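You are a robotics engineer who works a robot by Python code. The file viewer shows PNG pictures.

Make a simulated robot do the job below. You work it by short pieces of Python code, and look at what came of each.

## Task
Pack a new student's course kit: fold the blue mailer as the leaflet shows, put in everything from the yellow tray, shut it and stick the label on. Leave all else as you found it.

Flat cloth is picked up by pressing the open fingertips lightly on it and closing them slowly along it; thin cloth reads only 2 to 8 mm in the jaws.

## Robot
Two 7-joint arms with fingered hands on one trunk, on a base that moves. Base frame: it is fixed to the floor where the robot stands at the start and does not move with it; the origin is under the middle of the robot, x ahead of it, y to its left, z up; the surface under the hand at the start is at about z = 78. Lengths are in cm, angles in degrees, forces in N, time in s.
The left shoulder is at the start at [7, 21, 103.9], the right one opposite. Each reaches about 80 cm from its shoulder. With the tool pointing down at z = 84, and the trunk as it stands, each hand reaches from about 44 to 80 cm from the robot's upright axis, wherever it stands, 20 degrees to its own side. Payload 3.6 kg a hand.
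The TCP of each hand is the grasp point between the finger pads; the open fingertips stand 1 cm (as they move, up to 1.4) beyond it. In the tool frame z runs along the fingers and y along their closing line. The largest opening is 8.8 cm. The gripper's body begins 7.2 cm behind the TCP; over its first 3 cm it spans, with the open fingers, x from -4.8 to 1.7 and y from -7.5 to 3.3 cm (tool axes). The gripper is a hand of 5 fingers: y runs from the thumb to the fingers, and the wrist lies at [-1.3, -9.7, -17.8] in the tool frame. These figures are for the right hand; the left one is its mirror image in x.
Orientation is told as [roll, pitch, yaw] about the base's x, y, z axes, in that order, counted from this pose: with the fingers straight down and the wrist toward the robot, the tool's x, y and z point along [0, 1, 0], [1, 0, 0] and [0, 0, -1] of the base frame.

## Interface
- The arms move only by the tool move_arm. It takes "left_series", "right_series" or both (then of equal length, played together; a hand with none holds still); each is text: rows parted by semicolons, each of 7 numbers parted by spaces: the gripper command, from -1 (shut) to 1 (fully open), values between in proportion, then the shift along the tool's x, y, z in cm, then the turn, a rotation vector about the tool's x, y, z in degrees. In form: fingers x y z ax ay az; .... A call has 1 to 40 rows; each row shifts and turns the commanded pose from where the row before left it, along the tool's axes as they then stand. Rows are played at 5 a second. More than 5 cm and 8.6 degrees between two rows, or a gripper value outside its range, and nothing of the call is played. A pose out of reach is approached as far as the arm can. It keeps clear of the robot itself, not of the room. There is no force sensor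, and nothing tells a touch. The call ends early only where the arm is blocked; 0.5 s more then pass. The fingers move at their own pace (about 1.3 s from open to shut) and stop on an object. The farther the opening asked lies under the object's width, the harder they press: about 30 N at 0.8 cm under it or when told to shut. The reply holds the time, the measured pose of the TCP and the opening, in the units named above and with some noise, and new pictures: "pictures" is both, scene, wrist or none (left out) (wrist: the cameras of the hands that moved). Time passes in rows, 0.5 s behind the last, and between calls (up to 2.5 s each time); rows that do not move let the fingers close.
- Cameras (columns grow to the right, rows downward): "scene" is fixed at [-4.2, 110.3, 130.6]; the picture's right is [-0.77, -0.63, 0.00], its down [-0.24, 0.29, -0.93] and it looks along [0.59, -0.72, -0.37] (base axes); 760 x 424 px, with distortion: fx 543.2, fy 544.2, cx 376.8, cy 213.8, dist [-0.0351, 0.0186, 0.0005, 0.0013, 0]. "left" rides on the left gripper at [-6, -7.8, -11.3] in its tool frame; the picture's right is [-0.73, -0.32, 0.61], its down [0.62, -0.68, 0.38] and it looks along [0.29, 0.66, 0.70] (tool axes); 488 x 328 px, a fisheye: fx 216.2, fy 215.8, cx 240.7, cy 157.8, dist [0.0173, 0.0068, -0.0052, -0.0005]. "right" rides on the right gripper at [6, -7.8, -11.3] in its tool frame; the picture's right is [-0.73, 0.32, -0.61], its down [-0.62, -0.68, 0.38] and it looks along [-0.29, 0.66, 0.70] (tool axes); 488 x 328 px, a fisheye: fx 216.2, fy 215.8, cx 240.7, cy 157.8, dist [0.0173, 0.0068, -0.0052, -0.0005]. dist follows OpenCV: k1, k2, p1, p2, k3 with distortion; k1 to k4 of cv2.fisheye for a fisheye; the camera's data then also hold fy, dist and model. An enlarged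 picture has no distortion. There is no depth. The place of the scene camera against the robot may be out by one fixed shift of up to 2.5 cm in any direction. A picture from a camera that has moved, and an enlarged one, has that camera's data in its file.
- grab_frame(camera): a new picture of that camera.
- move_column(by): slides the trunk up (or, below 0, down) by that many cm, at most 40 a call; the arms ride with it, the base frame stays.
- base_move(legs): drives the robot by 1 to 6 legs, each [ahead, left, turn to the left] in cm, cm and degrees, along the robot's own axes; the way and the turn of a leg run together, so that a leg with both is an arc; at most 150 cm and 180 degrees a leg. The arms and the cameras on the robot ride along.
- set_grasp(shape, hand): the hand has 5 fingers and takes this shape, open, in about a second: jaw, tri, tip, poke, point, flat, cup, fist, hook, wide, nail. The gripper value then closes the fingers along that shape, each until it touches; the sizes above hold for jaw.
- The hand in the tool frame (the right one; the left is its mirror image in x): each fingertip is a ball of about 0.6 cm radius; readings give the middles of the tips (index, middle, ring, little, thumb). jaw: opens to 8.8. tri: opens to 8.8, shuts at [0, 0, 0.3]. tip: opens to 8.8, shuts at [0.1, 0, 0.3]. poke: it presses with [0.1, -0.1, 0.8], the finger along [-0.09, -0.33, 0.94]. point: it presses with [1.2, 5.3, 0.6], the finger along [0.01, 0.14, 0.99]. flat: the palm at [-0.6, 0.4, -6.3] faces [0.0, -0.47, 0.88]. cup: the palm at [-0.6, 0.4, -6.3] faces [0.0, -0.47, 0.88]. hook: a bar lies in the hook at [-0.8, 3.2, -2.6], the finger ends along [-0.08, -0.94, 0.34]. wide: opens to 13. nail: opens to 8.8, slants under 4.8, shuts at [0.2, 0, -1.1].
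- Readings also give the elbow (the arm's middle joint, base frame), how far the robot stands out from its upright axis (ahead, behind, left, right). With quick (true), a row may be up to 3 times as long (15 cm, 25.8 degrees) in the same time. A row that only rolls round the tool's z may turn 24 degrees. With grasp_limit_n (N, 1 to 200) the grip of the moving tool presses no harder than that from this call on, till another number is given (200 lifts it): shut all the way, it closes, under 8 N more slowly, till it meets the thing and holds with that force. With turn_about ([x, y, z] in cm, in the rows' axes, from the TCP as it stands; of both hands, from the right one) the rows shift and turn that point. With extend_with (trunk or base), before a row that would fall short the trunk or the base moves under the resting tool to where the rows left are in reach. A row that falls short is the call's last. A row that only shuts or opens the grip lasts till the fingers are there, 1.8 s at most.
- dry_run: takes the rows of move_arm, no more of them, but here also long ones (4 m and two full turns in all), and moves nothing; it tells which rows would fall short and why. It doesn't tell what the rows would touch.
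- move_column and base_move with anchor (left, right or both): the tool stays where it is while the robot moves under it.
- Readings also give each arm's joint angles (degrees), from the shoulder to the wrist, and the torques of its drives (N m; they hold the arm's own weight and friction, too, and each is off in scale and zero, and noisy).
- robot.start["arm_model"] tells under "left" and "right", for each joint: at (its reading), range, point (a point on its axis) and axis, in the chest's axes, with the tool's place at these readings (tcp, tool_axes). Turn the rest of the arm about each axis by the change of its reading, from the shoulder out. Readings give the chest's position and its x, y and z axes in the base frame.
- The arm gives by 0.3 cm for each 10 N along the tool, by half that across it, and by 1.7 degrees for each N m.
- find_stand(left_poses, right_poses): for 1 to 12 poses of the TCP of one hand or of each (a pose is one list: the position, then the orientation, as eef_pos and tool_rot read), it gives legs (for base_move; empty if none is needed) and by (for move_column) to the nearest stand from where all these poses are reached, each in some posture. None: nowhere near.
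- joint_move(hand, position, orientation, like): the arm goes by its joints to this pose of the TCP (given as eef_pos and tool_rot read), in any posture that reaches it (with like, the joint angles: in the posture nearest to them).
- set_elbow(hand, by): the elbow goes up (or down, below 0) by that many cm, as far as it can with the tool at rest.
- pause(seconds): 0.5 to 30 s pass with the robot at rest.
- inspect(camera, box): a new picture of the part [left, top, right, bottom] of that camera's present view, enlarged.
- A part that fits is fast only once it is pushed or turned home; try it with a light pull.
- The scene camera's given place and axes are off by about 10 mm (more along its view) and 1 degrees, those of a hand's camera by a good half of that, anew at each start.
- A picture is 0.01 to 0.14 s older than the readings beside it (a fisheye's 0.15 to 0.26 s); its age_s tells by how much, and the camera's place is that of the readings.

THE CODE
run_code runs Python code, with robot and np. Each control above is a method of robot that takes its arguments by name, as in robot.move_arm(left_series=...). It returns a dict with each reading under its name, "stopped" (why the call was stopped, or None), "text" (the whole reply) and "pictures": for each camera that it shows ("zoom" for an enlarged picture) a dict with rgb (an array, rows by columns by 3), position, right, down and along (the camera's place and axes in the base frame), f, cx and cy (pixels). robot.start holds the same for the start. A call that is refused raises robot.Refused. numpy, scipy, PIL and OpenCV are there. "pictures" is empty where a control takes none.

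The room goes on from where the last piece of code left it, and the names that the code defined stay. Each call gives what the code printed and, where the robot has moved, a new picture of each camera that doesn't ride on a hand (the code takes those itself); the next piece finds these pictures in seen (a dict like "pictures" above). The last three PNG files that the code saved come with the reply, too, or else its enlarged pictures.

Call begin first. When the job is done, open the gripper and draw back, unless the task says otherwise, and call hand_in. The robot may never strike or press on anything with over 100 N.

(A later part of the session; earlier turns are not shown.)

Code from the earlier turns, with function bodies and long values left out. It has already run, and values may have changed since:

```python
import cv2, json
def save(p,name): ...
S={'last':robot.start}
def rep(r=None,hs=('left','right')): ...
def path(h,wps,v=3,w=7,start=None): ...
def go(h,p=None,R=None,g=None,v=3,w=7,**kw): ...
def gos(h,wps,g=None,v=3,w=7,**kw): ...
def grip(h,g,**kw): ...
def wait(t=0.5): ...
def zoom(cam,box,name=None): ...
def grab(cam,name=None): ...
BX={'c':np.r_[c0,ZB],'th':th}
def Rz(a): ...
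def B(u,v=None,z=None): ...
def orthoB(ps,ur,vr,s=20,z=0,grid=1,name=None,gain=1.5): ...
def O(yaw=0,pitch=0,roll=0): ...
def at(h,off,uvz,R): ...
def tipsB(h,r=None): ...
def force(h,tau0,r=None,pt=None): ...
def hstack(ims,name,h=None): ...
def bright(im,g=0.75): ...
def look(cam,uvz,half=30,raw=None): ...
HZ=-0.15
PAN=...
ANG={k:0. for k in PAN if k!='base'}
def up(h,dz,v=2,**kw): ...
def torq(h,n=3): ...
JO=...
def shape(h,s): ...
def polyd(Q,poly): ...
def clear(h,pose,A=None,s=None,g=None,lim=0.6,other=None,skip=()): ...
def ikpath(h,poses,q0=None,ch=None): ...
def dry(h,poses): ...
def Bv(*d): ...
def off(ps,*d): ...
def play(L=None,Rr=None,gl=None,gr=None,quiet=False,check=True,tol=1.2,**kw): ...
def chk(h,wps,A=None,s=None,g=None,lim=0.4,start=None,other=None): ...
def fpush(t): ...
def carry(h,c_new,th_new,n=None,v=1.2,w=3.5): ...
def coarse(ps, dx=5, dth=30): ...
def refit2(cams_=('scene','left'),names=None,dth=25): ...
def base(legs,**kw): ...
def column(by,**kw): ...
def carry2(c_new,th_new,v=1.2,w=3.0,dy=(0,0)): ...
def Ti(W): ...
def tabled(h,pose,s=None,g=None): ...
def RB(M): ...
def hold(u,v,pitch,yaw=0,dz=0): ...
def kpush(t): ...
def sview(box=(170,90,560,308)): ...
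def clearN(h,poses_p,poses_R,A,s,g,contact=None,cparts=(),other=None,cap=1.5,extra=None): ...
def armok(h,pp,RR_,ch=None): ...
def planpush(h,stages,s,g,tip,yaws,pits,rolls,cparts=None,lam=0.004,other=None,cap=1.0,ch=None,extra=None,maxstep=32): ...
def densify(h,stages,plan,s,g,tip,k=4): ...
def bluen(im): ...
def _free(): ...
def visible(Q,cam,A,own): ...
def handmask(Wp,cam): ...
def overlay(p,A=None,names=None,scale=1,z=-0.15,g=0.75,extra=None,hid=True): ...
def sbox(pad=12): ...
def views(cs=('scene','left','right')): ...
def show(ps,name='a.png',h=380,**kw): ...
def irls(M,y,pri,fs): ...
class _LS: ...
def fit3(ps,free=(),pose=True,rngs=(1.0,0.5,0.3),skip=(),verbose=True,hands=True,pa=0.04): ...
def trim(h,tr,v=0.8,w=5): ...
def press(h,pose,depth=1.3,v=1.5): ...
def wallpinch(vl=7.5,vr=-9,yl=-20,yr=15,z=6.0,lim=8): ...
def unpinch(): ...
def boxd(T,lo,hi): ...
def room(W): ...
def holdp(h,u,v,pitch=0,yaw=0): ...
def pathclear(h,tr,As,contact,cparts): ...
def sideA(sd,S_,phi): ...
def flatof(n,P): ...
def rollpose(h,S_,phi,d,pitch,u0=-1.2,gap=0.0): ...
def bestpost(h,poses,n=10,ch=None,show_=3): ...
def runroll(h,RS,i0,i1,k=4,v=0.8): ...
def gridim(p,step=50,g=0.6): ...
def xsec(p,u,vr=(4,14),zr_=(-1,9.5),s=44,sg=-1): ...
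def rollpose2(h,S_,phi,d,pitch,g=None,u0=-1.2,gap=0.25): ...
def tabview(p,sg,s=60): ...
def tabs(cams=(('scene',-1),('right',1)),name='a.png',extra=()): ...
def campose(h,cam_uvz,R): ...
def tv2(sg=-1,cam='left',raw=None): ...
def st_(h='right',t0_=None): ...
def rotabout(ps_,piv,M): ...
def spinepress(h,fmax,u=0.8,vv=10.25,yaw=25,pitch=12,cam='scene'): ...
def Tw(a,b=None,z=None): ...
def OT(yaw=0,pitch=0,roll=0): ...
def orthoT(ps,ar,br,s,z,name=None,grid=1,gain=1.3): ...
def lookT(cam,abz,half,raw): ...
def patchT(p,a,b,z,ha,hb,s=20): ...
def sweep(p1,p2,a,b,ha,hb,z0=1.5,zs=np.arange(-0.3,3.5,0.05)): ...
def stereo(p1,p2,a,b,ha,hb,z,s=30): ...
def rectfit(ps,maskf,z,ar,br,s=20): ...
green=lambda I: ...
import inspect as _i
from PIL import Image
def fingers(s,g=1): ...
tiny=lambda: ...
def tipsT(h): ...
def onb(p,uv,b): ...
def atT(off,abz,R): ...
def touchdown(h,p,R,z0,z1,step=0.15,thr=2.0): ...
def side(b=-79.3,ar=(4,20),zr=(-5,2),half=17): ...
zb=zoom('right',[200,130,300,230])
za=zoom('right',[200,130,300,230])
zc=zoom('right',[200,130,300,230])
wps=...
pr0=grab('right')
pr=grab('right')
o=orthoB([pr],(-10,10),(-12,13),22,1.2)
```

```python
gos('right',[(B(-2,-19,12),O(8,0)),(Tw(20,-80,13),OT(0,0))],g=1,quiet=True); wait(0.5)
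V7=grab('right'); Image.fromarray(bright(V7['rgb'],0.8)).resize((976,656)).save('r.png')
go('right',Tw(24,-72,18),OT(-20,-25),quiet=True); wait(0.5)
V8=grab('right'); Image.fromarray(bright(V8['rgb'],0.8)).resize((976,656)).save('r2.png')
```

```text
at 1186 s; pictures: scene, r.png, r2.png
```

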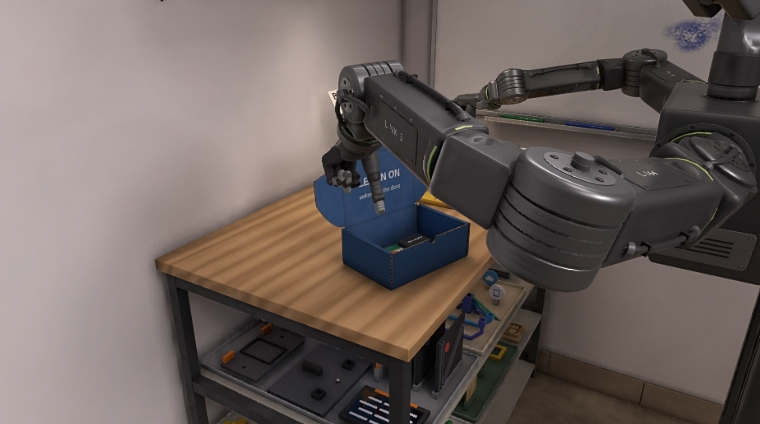

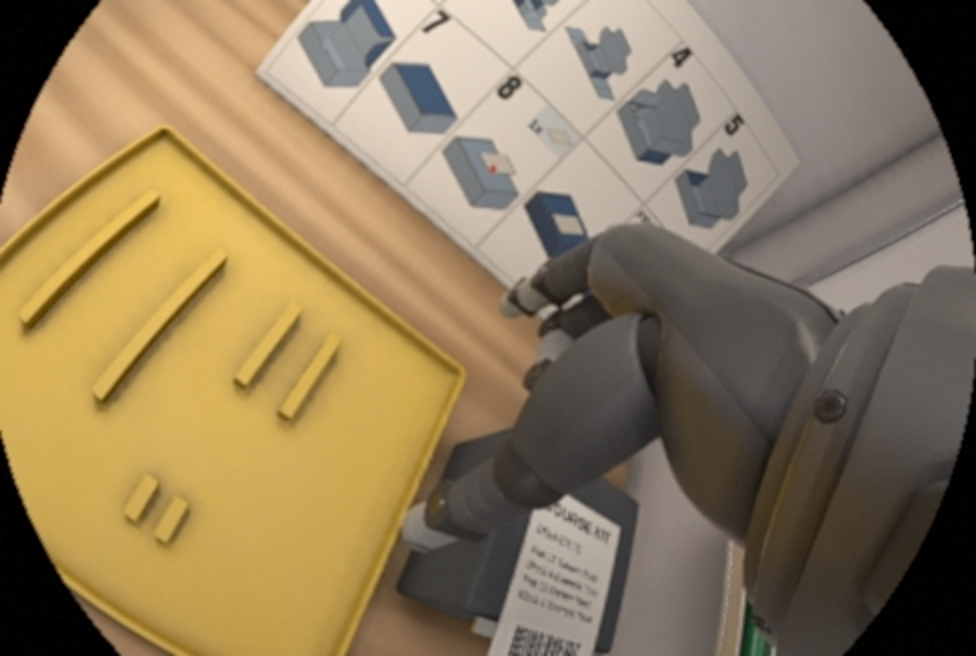

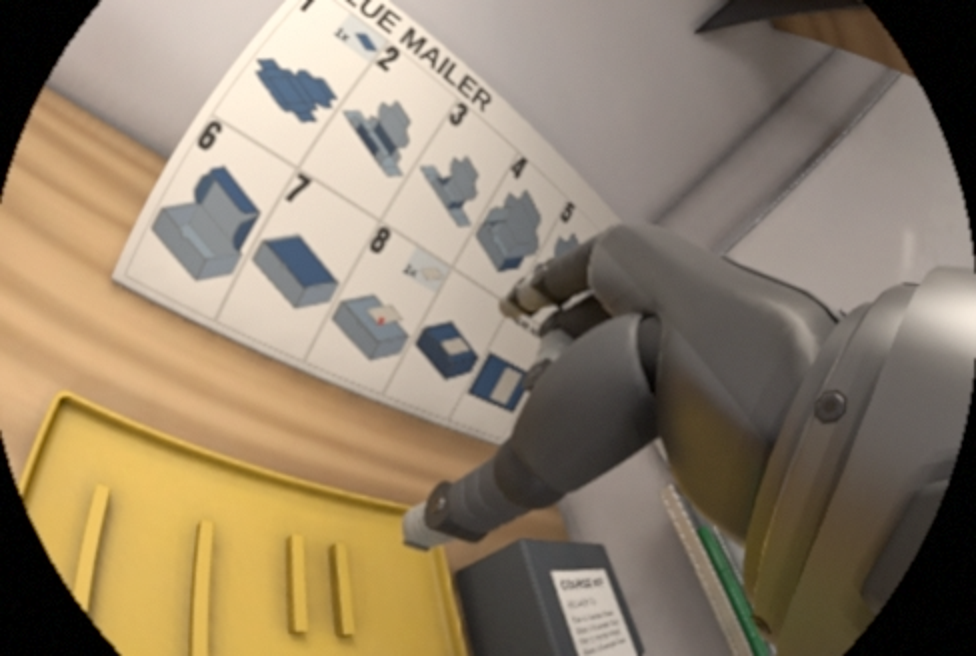

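```python
a=zoom('right',[55,50,185,180])
go('right',Tw(24,-76,18),OT(-38,-25),quiet=True); wait(0.5)
V9=grab('right'); Image.fromarray(bright(V9['rgb'],0.8)).resize((976,656)).save('r2.png')
save(a,'z.png')
```

```text
at 1188 s; pictures: scene, r2.png, z.png
```

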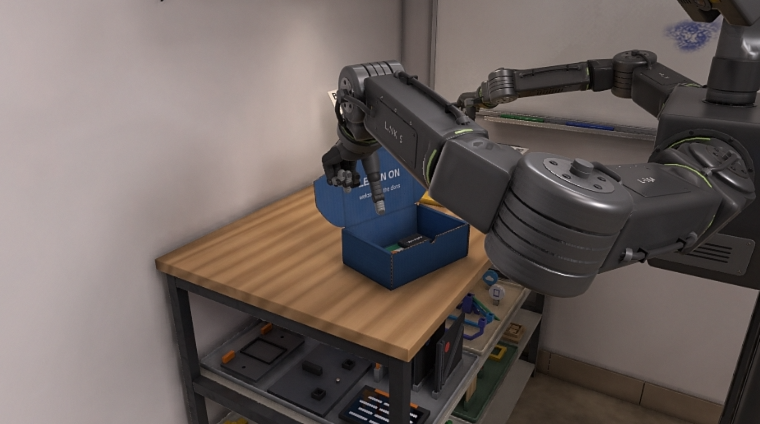

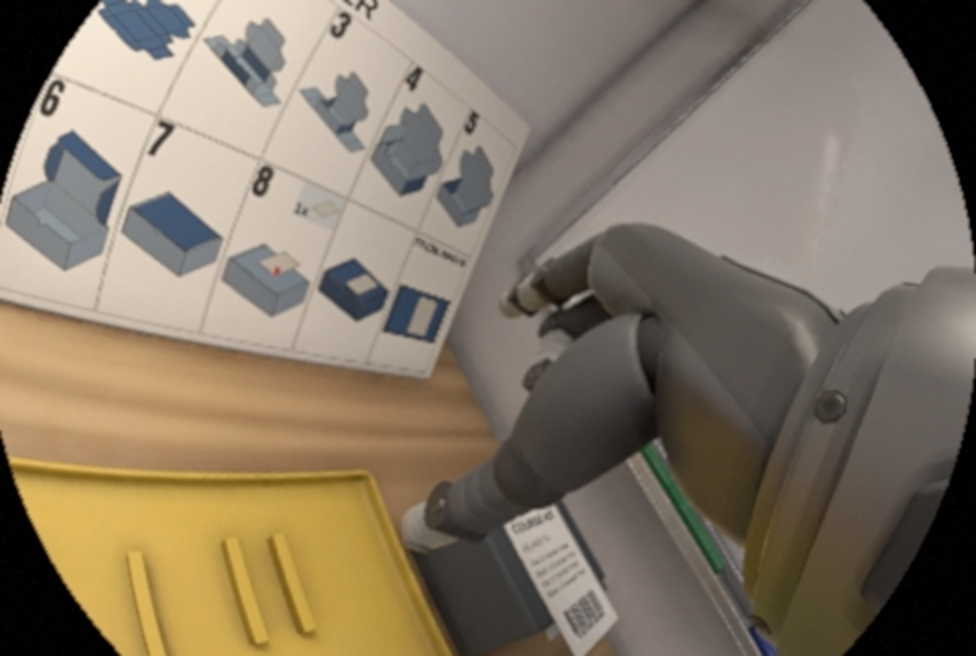

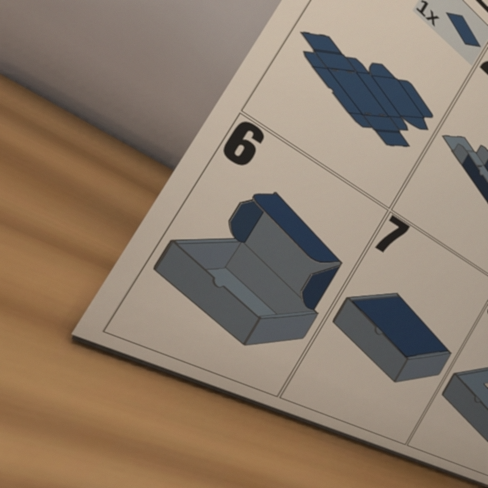

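```python
a=zoom('right',[100,85,250,200]); b=zoom('right',[180,125,240,185]); c=zoom('right',[215,235,325,328])
Image.fromarray(bright(a['rgb'],0.7)).resize((900,int(900*a['rgb'].shape[0]/a['rgb'].shape[1])),Image.BICUBIC).save('z.png')
Image.fromarray(bright(b['rgb'],0.7)).resize((976,976),Image.BICUBIC).save('z2.png'); LF=b
Image.fromarray(bright(c['rgb'],0.7)).resize((900,int(900*c['rgb'].shape[0]/c['rgb'].shape[1])),Image.BICUBIC).save('z3.png'); LB1=c
```

```text
at 1188 s; pictures: z.png, z2.png, z3.png
```

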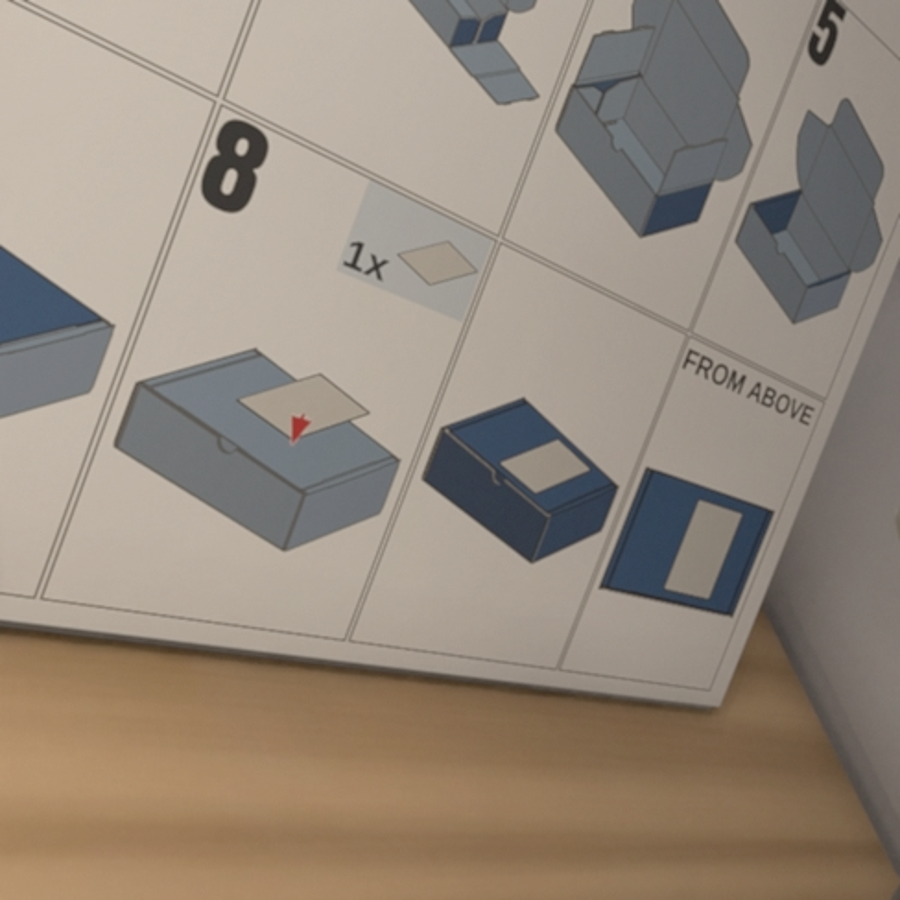

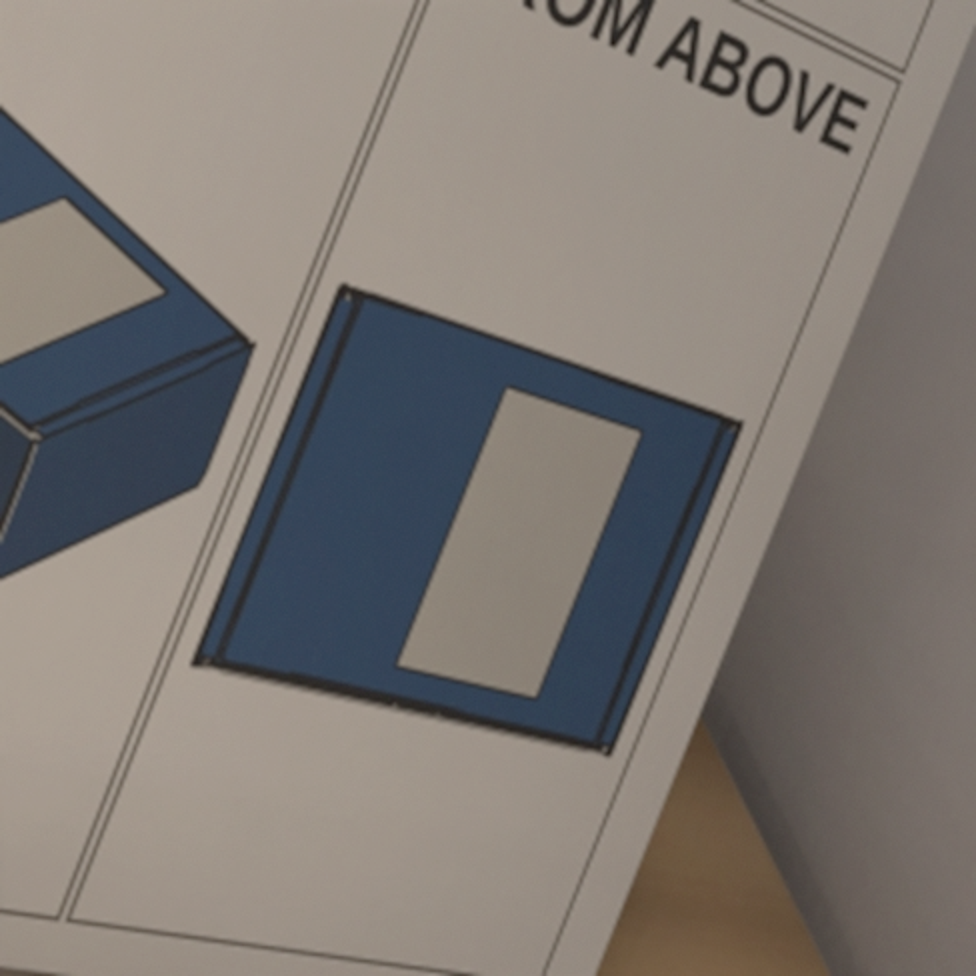

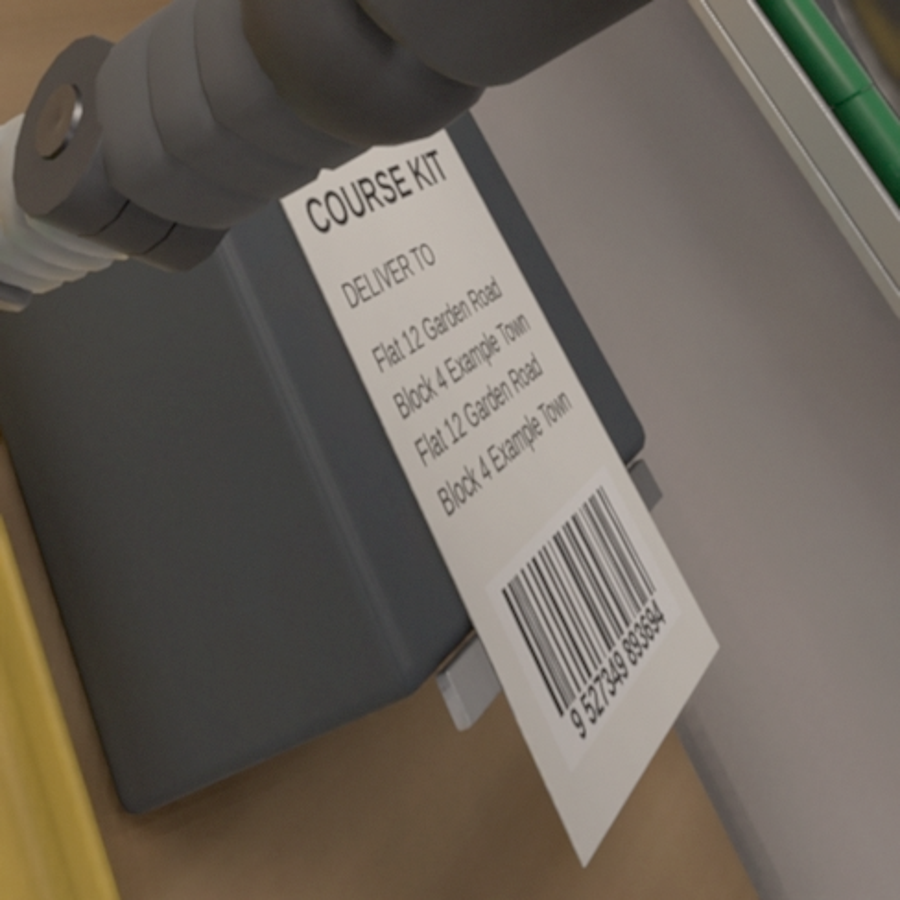

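```python
H,_=cv2.findHomography(np.array([[345,287],[741,424],[610,754],[193,663]],float),np.array([[7.45,10.95],[7.45,-10.95],[-7.45,-10.95],[-7.45,10.95]]))
q=cv2.perspectiveTransform(np.array([[[507,387],[642,431],[538,698],[397,666],[358,297],[725,424],[222,660],[597,744]]],float),H)[0]; print(q.round(2),q[:4].mean(0))
gos('right',[(Tw(14,-70,18),OT(0,0)),(B(-8,-16,16),O(15,0))],quiet=True); wait(0.5)
for n in ('lid','T','WL','K'): print(n,PAN[n][0],PAN[n][1],np.round(PAN[n][2],2).tolist())
tiny()
```

```text
[[  5.82   1.84]
 [  5.85  -5.77]
 [ -5.83  -5.9 ]
 [ -5.86   1.75]
 [  7.26  10.22]
 [  7.23 -10.07]
 [ -7.11   9.77]
 [ -7.16 -10.02]] [-0.   -2.02]
lid K ('u', 14.45) [[14.45, 9.8], [28.3, 9.8], [28.3, -9.8], [14.45, -9.8]]
T lid ('u', 28.3) [[28.3, 9.25], [33.0, 9.25], [34.5, 8.6], [35.15, 7.1], [35.15, -7.1], [34.5, -8.6], [33.0, -9.25], [28.3, -9.25]]
WL lid ('v', 9.7) [[14.6, 9.7], [15.0, 11.2], [16.2, 13.0], [18.0, 14.5], [20.5, 16.1], [25.5, 16.1], [27.7, 9.7]]
K base ('u', 7.15) [[7.15, 10.5], [14.45, 10.5], [14.45, -10.5], [7.15, -10.5]]
at 1193 s; pictures: scene, t.png
```

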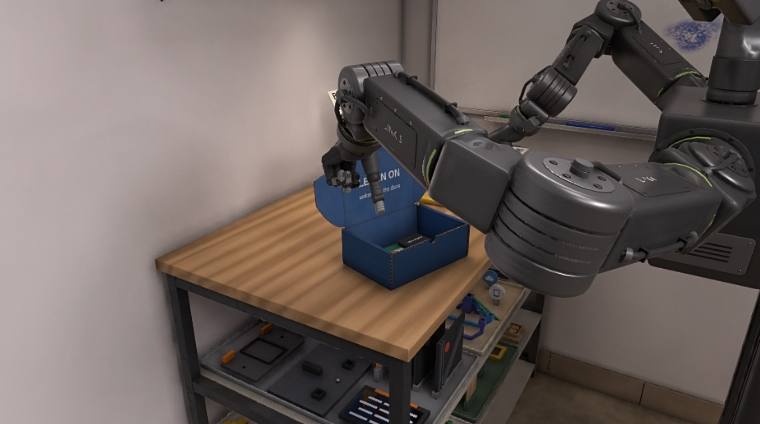

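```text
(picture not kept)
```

```python
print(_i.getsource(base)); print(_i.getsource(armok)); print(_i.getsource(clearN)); print('HZ',HZ)
r=S['last']; x,y,hd=r['robot x, y, heading']
tg=BX['c'][:2]-56*np.array([np.cos(np.radians(BX['th'])),np.sin(np.radians(BX['th']))])
d=Rz(-hd)[:2,:2]@(tg-[x,y]); print(tg,d,Ti(np.r_[tg,78]))
play(L=path('left',[(B(-8,19,18),O(-10,0))]),Rr=path('right',[(B(-8,-19,18),O(12,0))]))
base([[float(d[0]),float(d[1]),float(BX['th']-hd)]],anchor='both'); rep()
print(S['last']['robot x, y, heading'],S['last']['chest position'])
tiny()
```

```text
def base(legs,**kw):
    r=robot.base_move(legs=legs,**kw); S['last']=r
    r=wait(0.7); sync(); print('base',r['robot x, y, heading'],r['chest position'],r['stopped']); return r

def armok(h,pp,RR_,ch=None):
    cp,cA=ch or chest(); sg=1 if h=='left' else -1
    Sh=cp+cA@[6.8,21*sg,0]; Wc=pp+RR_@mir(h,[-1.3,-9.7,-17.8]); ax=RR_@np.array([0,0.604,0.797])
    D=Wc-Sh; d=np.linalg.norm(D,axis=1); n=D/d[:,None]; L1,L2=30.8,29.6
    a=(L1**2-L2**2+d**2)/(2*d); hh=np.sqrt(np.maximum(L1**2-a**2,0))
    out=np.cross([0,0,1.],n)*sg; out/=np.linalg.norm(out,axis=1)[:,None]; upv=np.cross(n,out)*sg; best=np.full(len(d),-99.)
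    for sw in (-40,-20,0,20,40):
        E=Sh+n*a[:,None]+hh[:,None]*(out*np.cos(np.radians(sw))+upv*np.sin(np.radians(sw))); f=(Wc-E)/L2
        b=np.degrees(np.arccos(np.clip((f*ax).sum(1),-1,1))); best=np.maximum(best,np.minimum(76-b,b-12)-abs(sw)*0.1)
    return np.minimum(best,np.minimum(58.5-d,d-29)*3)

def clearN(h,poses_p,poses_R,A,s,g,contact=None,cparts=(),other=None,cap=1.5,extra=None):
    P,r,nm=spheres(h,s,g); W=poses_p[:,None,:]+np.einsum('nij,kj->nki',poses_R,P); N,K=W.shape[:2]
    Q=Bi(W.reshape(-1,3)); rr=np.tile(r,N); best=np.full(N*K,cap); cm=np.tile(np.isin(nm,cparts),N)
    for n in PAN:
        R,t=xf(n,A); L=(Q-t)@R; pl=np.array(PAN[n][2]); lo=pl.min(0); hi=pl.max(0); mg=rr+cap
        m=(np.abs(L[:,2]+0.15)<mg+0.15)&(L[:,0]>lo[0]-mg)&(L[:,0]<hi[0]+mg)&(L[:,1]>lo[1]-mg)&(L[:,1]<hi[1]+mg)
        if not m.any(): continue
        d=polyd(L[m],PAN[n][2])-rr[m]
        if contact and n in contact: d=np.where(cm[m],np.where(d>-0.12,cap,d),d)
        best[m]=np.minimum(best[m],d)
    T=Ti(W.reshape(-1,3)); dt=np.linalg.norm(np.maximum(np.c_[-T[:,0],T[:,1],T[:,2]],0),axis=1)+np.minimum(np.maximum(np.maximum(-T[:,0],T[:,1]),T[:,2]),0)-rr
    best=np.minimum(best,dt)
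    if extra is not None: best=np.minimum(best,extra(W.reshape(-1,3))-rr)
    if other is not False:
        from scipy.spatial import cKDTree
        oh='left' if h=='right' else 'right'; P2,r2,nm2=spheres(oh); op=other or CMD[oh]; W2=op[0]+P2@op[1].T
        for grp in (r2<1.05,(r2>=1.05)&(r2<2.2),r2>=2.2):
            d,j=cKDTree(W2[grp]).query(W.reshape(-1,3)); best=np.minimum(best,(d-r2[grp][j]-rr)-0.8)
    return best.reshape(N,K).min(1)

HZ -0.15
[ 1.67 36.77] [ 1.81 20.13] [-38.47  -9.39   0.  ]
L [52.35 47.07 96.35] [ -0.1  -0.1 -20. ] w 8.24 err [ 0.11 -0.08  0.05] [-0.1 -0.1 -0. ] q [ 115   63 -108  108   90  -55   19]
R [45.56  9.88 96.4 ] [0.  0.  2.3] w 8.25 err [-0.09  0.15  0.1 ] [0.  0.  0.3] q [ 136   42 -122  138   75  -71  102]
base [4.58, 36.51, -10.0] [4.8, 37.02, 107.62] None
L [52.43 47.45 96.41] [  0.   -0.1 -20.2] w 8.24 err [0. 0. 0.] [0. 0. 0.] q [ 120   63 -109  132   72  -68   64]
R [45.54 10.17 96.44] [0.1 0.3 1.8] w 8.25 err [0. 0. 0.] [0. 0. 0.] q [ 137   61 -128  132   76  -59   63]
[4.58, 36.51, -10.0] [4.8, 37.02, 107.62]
at 1199 s; pictures: scene, t.png
```

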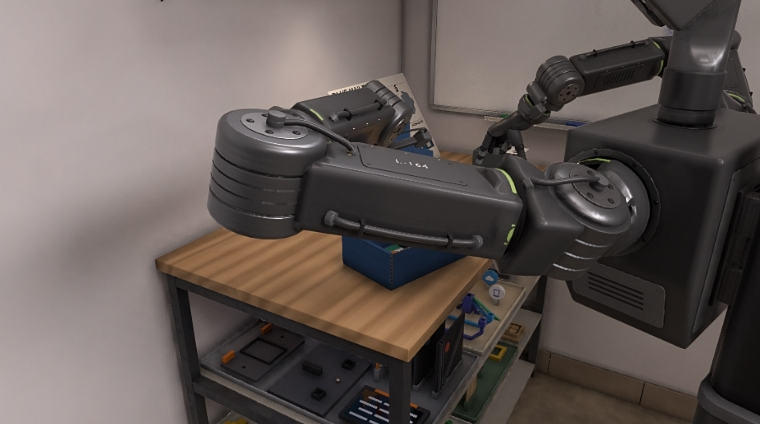

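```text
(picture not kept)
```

```python
base([[-4,0,0]],anchor='both')
shape('left','jaw'); shape('right','jaw'); wait(0.5)
ps=views(('left','right')); fit3(ps,['K','lid']); show(ps,'a.png',h=440)
def holdb(h,u,v,pitch=0,yaw=0,z=1.42): return at(h,JO[1][2],[u,v,z],O(yaw,pitch))
for pit in (-10,0,10,20):
    for u in (-4.2,-3.8):
        print(pit,u,clear('left',holdb('left',u,2.5,pit,-5),s='jaw',g=1,lim=0.9))
```

```text
base [0.47, 37.96, -9.9] [0.92, 37.66, 107.77] None
fit3 641 0.054 [56.85 27.18] -10.17 K=82.7(3) lid=5.9(6)
-10 -4.2 F/idx1:-0.9 F/idx2:0.6 F/lit1:-0.6 F/lit2:0.7 F/mid1:-0.3 F/palm:0.4 F/ring1:-0.6 base/idx3:0.9 base/mid3:0.8 | other 16.8 cam-thb3 | zmin -0.4 thb3
-10 -3.8 F/idx1:-0.5 F/lit1:-0.4 F/mid1:-0.2 F/palm:0.2 F/ring1:-0.2 base/idx3:0.9 base/mid3:0.8 | other 16.7 cam-thb3 | zmin -0.4 thb3
0 -4.2 F/idx1:0.1 F/lit1:0.4 F/mid1:0.6 F/palm:0.6 F/ring1:0.6 base/mid3:0.8 | other 15.2 wrist-cam | zmin 1.1 mid3
0 -3.8 F/idx1:0.5 F/lit1:0.7 F/mid1:0.9 F/palm:0.6 F/ring1:0.9 base/mid3:0.8 | other 15.1 cam-thb3 | zmin 1.1 mid3
10 -4.2 base/mid3:0.8 | other 13.4 cam-cam | zmin 1.1 mid3
10 -3.8 base/mid3:0.8 | other 13.4 cam-cam | zmin 1.1 mid3
20 -4.2 base/mid3:0.8 | other 12.3 cam-cam | zmin 1.1 mid3
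20 -3.8 base/mid3:0.8 | other 12.4 cam-cam | zmin 1.1 mid3
at 1205 s; pictures: scene, a.png
```

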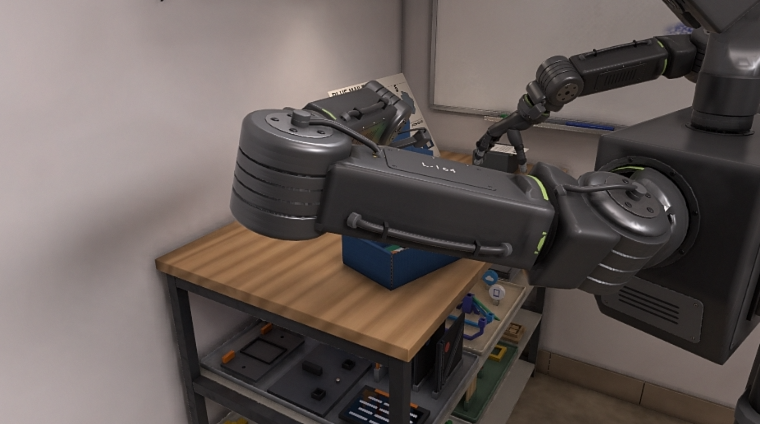

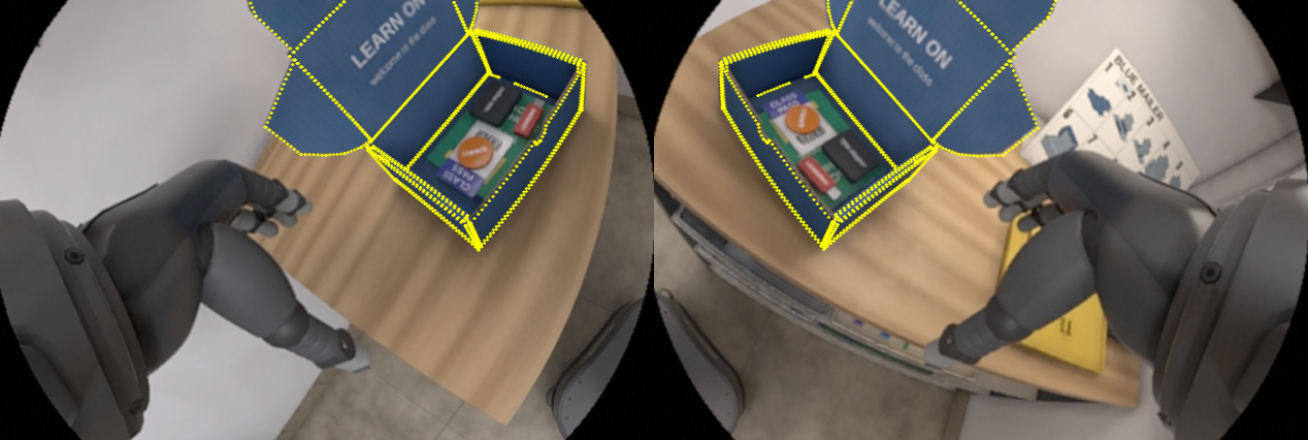

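```python
ps=views(('left','right')); zs=[look('left',(7,9,9),55,ps[0]),look('right',(7,-9,9),55,ps[1])]
ANG['K']=85; ANG['lid']=2
fit3(ps+zs,['K','lid'],pa=0.08); show(zs,'a.png',h=480)
HL=holdb('left',-4.0,3.0,5,-8)
print(clear('left',HL,s='jaw',g=1,lim=0.9)); o=ikpath('left',path('left',[off(HL,0,0,8),HL])); print(o[-1])
for s_,g_,tip in (('point',1,0),('jaw',1,0),('tip',1,0),('poke',1,0)):
    st=[({**ANG,'WR':w},'WR',14.45+7,-(9.7+5.3),-1) for w in (0,20,40,60,80,100)]
    print(s_); pl_=planpush('right',st,s_,g_,tip,range(-20,81,10),range(-50,21,10),range(-10,51,10),other=HL,extra=room,maxstep=22,cap=1.2)
```

```text
fit3 716 0.054 [56.85 27.2 ] -10.09 K=84.2(8) lid=3.5(9)
F/idx1:0.8 base/mid3:0.8 | other 15.0 cam-cam | zmin 1.1 mid3
(np.float64(1.0007472832888399e-14), np.float64(15.578768423994944), array([  96.91,   24.65, -114.25,  112.53,   52.8 ,  -65.42,   92.98]))
point
[30 10 50]c0.2a1 [30  0 50]c0.4a12 [30  0 50]c0.6a16 [ 30 -10  50]c0.7a24 [ 30 -20  50]c0.8a29 [ 30 -20  50]c0.8a31
jaw
[20 20 50]c0.1a6 [20 20 50]c0.3a10 [20 20 50]c0.5a14 [20 20 50]c0.6a17 [20 10 50]c0.7a29 [20 10 50]c0.7a28
tip
[30 10 50]c0.1a1 [30 10 50]c0.3a5 [30  0 50]c0.5a16 [ 30 -10  50]c0.7a25 [ 30 -20  50]c0.8a31 [ 30 -20  50]c0.9a30
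poke
[ 20 -20  50]c0.3a12 [ 20 -20  50]c0.5a17 [ 20 -20  50]c0.8a23 [ 10 -10  50]c0.9a25 [  0 -10  50]c0.9a26 [-10 -10  50]c0.9a26
at 1207 s; pictures: a.png
```

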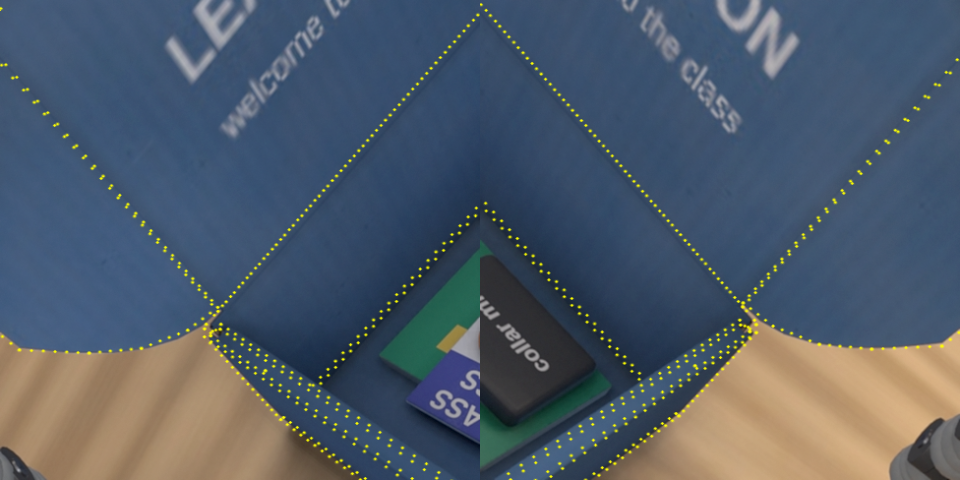

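```python
def wingplan(h,other,ws=(0,20,40,60,80,98)):
    sg=1 if h=='right' else -1; n='WR' if h=='right' else 'WL'
    st=[({**ANG,n:w},n,14.45+7,-sg*(9.7+5.3),-1) for w in ws]
    pl_=planpush(h,st,'jaw',1,0,[sg*y for y in range(0,41,10)],range(-20,21,10),[sg*r for r in range(20,51,10)],other=other,extra=room,maxstep=18,cap=1.0,cparts=['idx3','idx2'])
    tr,As=densify(h,st,pl_,'jaw',1,0,k=3); return tr,As,n
tr,As,n=wingplan('right',HL)
a1=off(tr[0],1.2,0,0); a0=off(tr[0],1.2,-5,3)
chk('right',[a0,a1],other=HL); 
o=ikpath('right',path('right',[a0,a1])+tr); print(max(e for e,_,_ in o),min(m for _,m,_ in o),o[len(o)-len(tr)][2].round(),o[-1][2].round())
chk('left',[off(HL,0,0,9),HL])
tiny()
```

```text
[ 30 -10  50]c0.8a10 [ 30 -10  40]c1.0a21 [ 20 -10  40]c1.0a25 [ 10 -10  30]c1.0a27 [ 10 -10  30]c1.0a26 [ 10 -10  30]c1.0a26
chk right {} other (15.7, 'cam', 'cam') z (11.8, 'thb3')
6.121504878079697e-14 5.5738254600011174 [ 64.  40. -51.  58. 123. -67. -17.] [ 65.  55. -64. 112.  63. -46.  56.]
chk left {} other (9.6, 'cam', 'cam') z (1.1, 'mid3')
at 1207 s; pictures: t.png
```

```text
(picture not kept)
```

```python
gos('right',[off(a0,-8,-2,2),a0,a1],quiet=True,grasp_limit_n=200)
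gos('left',[off(HL,0,0,9)],quiet=True,grasp_limit_n=200)
t0=press('left',HL,depth=1.0); print(tipsB('left')); rep()
ps=views(('left','right')); show(ps,'a.png',h=440)
```

```text
press left [ 0.39 -0.38 15.33]
[[ -4.15   1.6    1.24]
 [ -3.81   2.93   1.41]
 [ -3.58   4.38   1.55]
 [ -3.48   5.68   3.14]
 [-13.81   3.37   2.07]]
L [48.62 31.43 80.15] [  0.2   3.3 -18. ] w 7.98 err [ 0.17 -0.11  0.7 ] [-0.3 -1.7  0.1] q [  98   24 -116  113   50  -65   96]
R [59.76  8.66 91.28] [ 50.1 -10.   19.9] w 8.06 err [-0.12  0.05 -0.01] [0.1 0.  0. ] q [ 74  41 -72  53 141 -63 -24]
at 1220 s; pictures: scene, a.png
```

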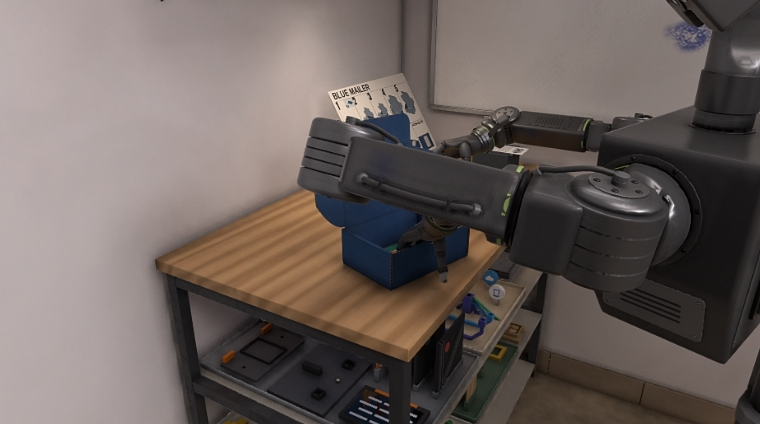

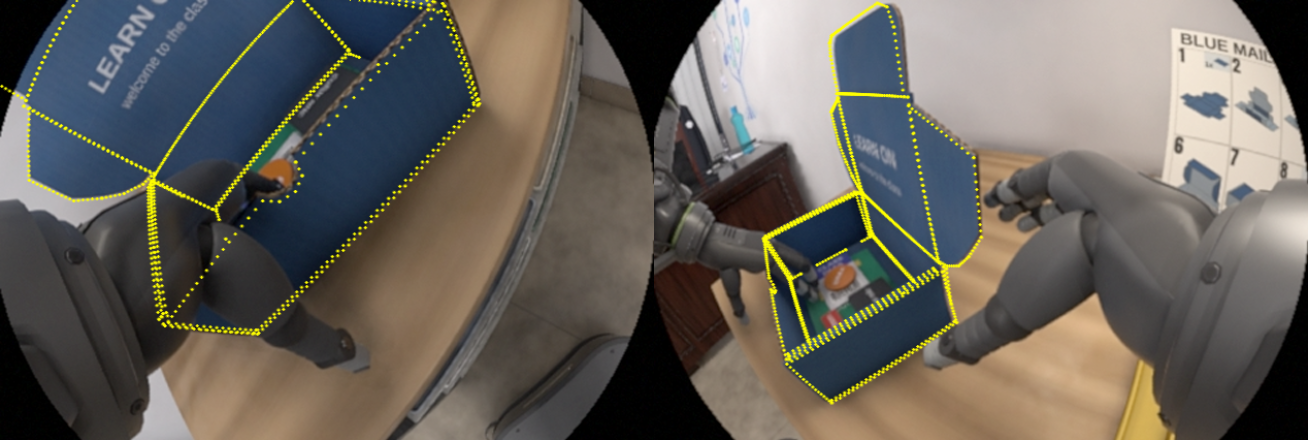

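```python
up('left',-0.35,tol=2.5); print(force('left',t0))
tR=torq('right',1)
gos('right',tr[:8],v=0.7,w=3,quiet=True); wait(0.5); print(force('right',tR)); rep()
ANG['WR']=40
ps=views(('left','right')); fit3(ps,['WR','lid'],rngs=(1.5,0.8,0.4)); show(ps,'a.png',h=440)
```

```text
[-1.54  0.34 24.2 ]
[-5.13 -3.92  2.3 ]
L [48.64 31.5  80.22] [  0.3   2.4 -17.9] w 8.14 err [ 0.19 -0.04  1.12] [-0.5 -2.6  0.2] q [  99   24 -116  114   50  -65   97]
R [54.31 11.6  91.73] [36.7 -9.9  6.1] w 7.91 err [-0.19 -0.03  0.15] [ 0.  -0.1 -0.5] q [ 87  61 -92  98 109 -29  18]
fit3 456 0.087 [56.75 27.35] -9.94 WR=30.0(31) lid=18.2(16)
at 1228 s; pictures: scene, a.png
```

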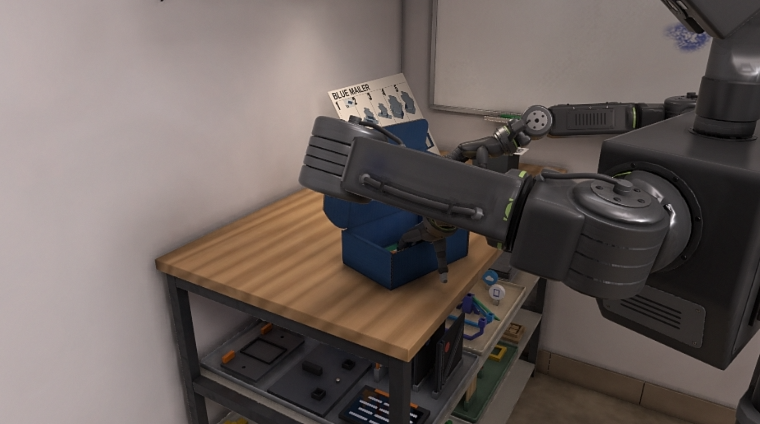

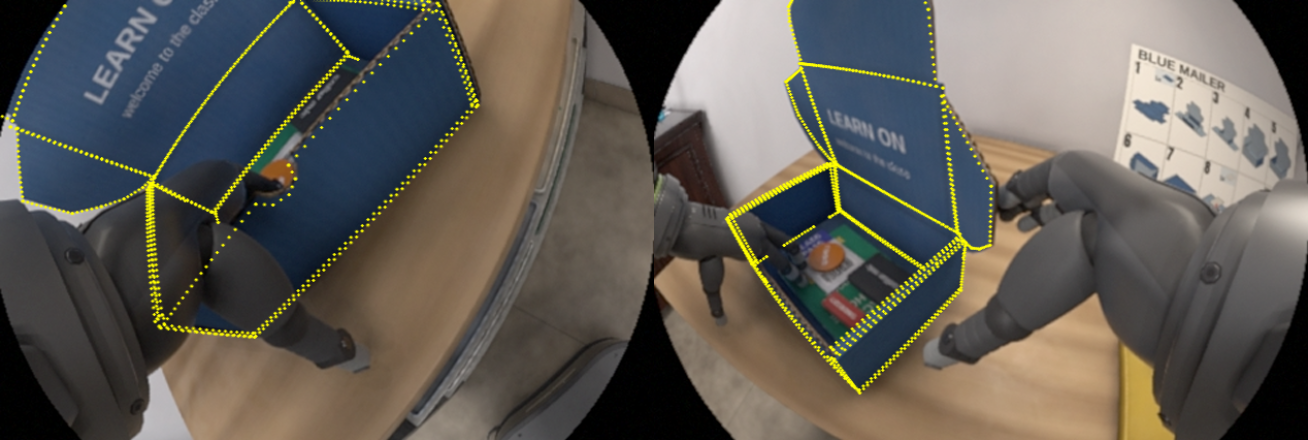

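```python
gos('right',tr[8:],v=0.7,w=3,quiet=True); wait(0.5); print(tipsB('right')[0])
ANG['WR']=95; ANG['lid']=12
ps=views(('left','right')); z=look('right',(4,-9.7,13),60,ps[1]); fit3(ps+[z],['WR','lid'],rngs=(1.5,0.8,0.4)); show(ps+[z],'a.png',h=440)
```

```text
[ 2.03 -9.95 14.11]
fit3 459 0.082 [56.9  27.55] -9.59 WR=100.3(70) lid=13.7(37)
at 1234 s; pictures: scene, a.png
```

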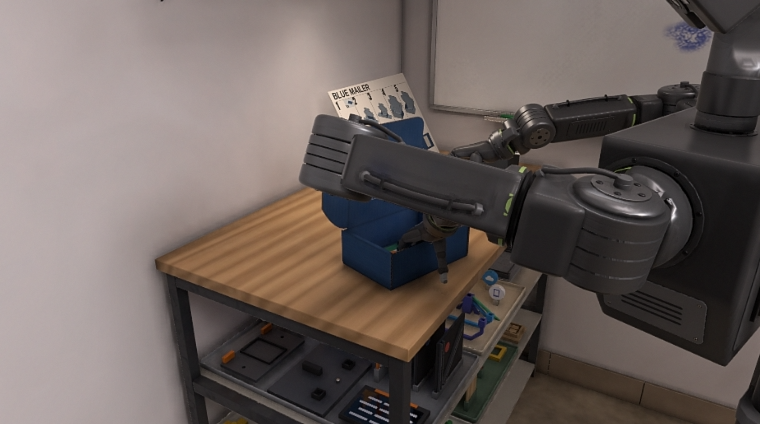

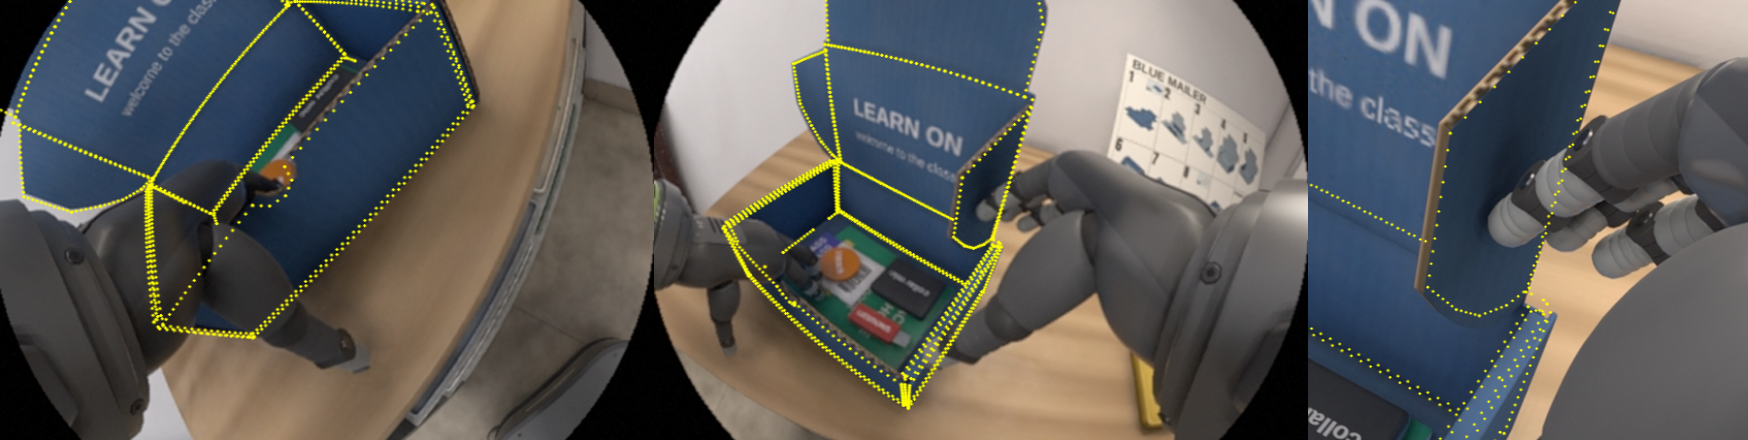

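```python
gos('right',tr[7:][::-1]+[off(tr[7],0,-5,1)],v=1.2,w=4,quiet=True)
up('left',3,tol=2.5); up('left',9)
go('left',B(-8,19,18),O(-10,0),quiet=True); go('right',B(-8,-19,18),O(10,0),quiet=True); wait(0.5)
ANG['WR']=63; ANG['lid']=8
ps=views(('left','right')); zs=[look('left',(5,0,12),85,ps[0]),look('right',(5,0,12),85,ps[1])]
fit3(ps+zs,['WR','lid'],rngs=(1.5,0.8,0.4)); show(ps,'a.png',h=440)
HR=holdb('right',-4.0,1.0,5,8)
print(clear('right',HR,s='jaw',g=1,lim=0.9))
trL,AsL,n=wingplan('left',HR)
b1=off(trL[0],1.2,0,0); b0=off(trL[0],1.2,5,3)
chk('left',[off(b0,-8,2,2),b0,b1],other=HR)
o=ikpath('left',path('left',[b0,b1])+trL); print(max(e for e,_,_ in o),min(m for _,m,_ in o),o[len(o)-len(trL)][2].round(),o[-1][2].round())
chk('right',[off(HR,0,0,9),HR],other=b1)
```

```text
fit3 914 0.069 [56.91 27.17] -9.94 WR=72.8(24) lid=14.3(7)
F/idx1:0.8 base/mid3:0.8 | other 12.0 wrist-cam | zmin 1.1 mid3
[-40 -20 -40]c0.9a10 [-40 -20 -30]c1.0a23 [-30 -20 -30]c1.0a29 [-20 -20 -30]c1.0a22 [-20 -20 -30]c1.0a22 [-10 -20 -30]c1.0a21
chk left {} other (12.8, 'thb3', 'cam') z (10.2, 'thb3')
5.33530885997251e-14 4.639537217852663 [ 63.  39. -50.  58. 124. -68. -33.] [ 46.  53. -50. 118.  47. -43.  56.]
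chk right {} other (17.1, 'mid1', 'idx3') z (1.1, 'mid3')
at 1249 s; pictures: scene, a.png
```

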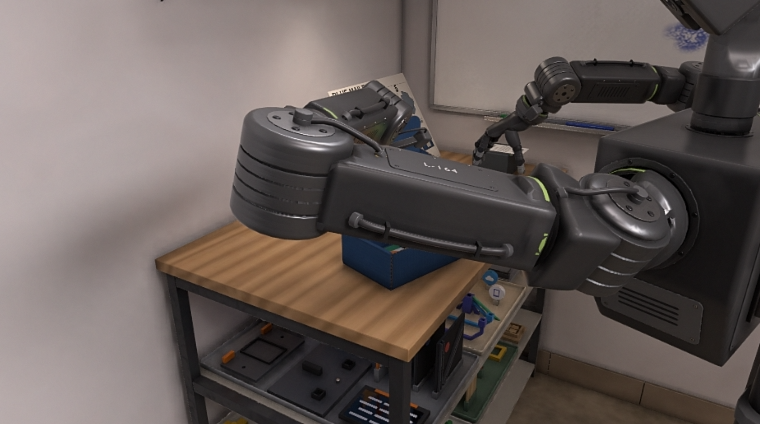

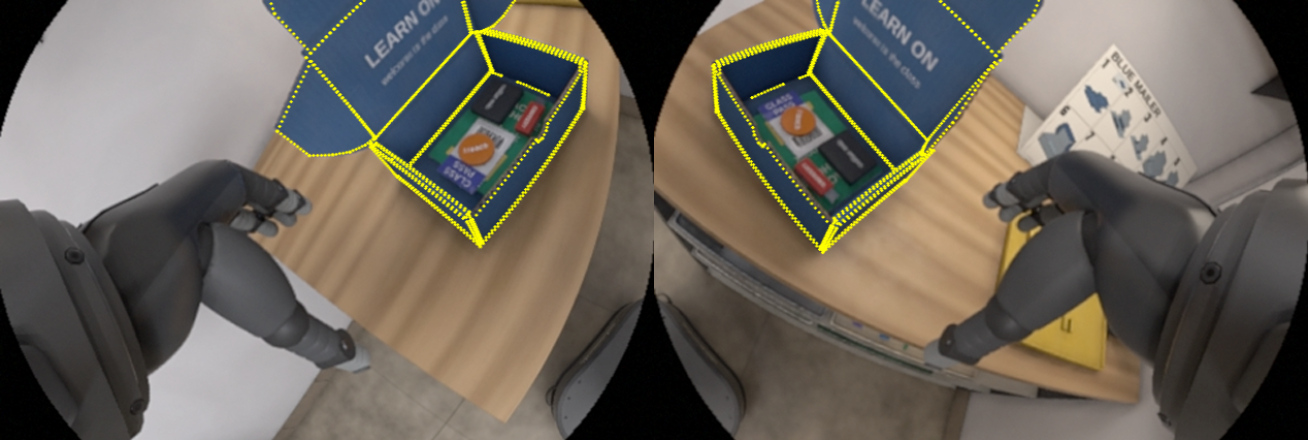

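```python
trL,AsL,n=wingplan('left',HR,ws=(0,20,40,60,80,97))
b1=off(trL[0],1.4,0,0); b0=off(trL[0],1.4,5,3)
gos('left',[off(b0,-8,2,2),b0,b1],quiet=True)
gos('right',[off(HR,0,0,9)],quiet=True)
t0=press('right',HR,depth=1.3); print(tipsB('right')[[0,1,2]])
p0=grab('left')
gos('left',trL[:8],v=0.7,w=3,quiet=True); wait(0.5)
ANG['WL']=32; ANG['lid']+=5
ps=views(('left','right')); fit3(ps,['WL','lid'],rngs=(1.5,0.8,0.4)); show(ps,'a.png',h=440)
```

```text
[-40 -20 -40]c0.9a10 [-40 -20 -30]c1.0a23 [-30 -20 -30]c1.0a29 [-20 -20 -30]c1.0a22 [-20 -20 -30]c1.0a22 [-10 -20 -30]c1.0a21
press right [ 0.46 -1.43 21.79]
[[-4.26  2.51  1.32]
 [-4.13  1.03  1.33]
 [-3.88 -0.29  1.62]]
fit3 449 0.074 [56.8  27.16] -10.16 WL=35.6(27) lid=19.6(8)
at 1267 s; pictures: scene, a.png
```

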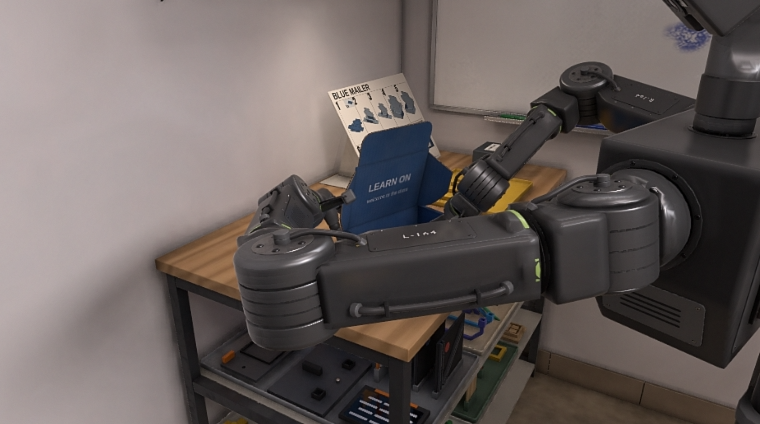

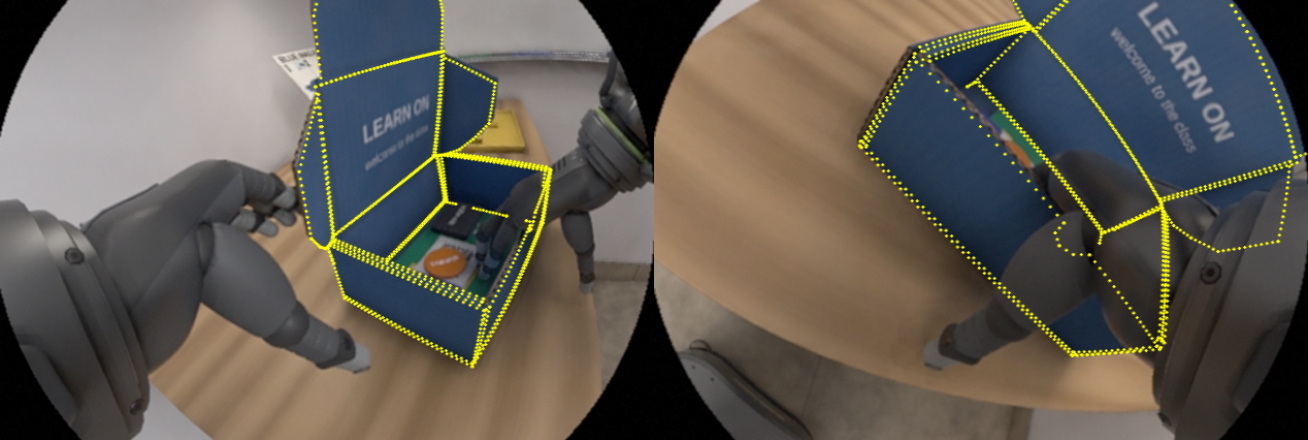

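```python
print(S['last']['left_elbow'])
gos('left',trL[8:],v=0.7,w=3,quiet=True); wait(0.5); print(tipsB('left')[0],S['last']['left_elbow'])
ANG['WL']=97; ANG['lid']=17
ps=views(('left','right')); z=look('left',(3,9.7,13),60,ps[0]); fit3(ps+[z],['WL','lid'],rngs=(1.5,0.8,0.4)); show(ps[:1]+[z],'a.png',h=440)
gos('left',trL[7:][::-1]+[off(trL[7],0,5,1)],v=1.2,w=4,quiet=True); wait(0.5)
ANG['WL']=68
p=grab('left'); z=look('left',(4,0,14),90,p); fit3([p,z],['WL','WR','lid','T'],pose=False,rngs=(1.5,0.8,0.4)); show([p,z],'b.png',h=440)
```

```text
[32.59, 79.14, 103.96]
[ 1.02  9.87 12.98] [32.81, 78.72, 103.28]
fit3 535 0.115 [56.97 27.06] -10.72 WL=97.9(75) lid=12.7(38)
fit3 613 0.08 [56.97 27.06] -10.72 WL=71.4(79) WR=66.1(68) lid=12.1(50) T=-9.4(83)
at 1280 s; pictures: scene, a.png, b.png
```

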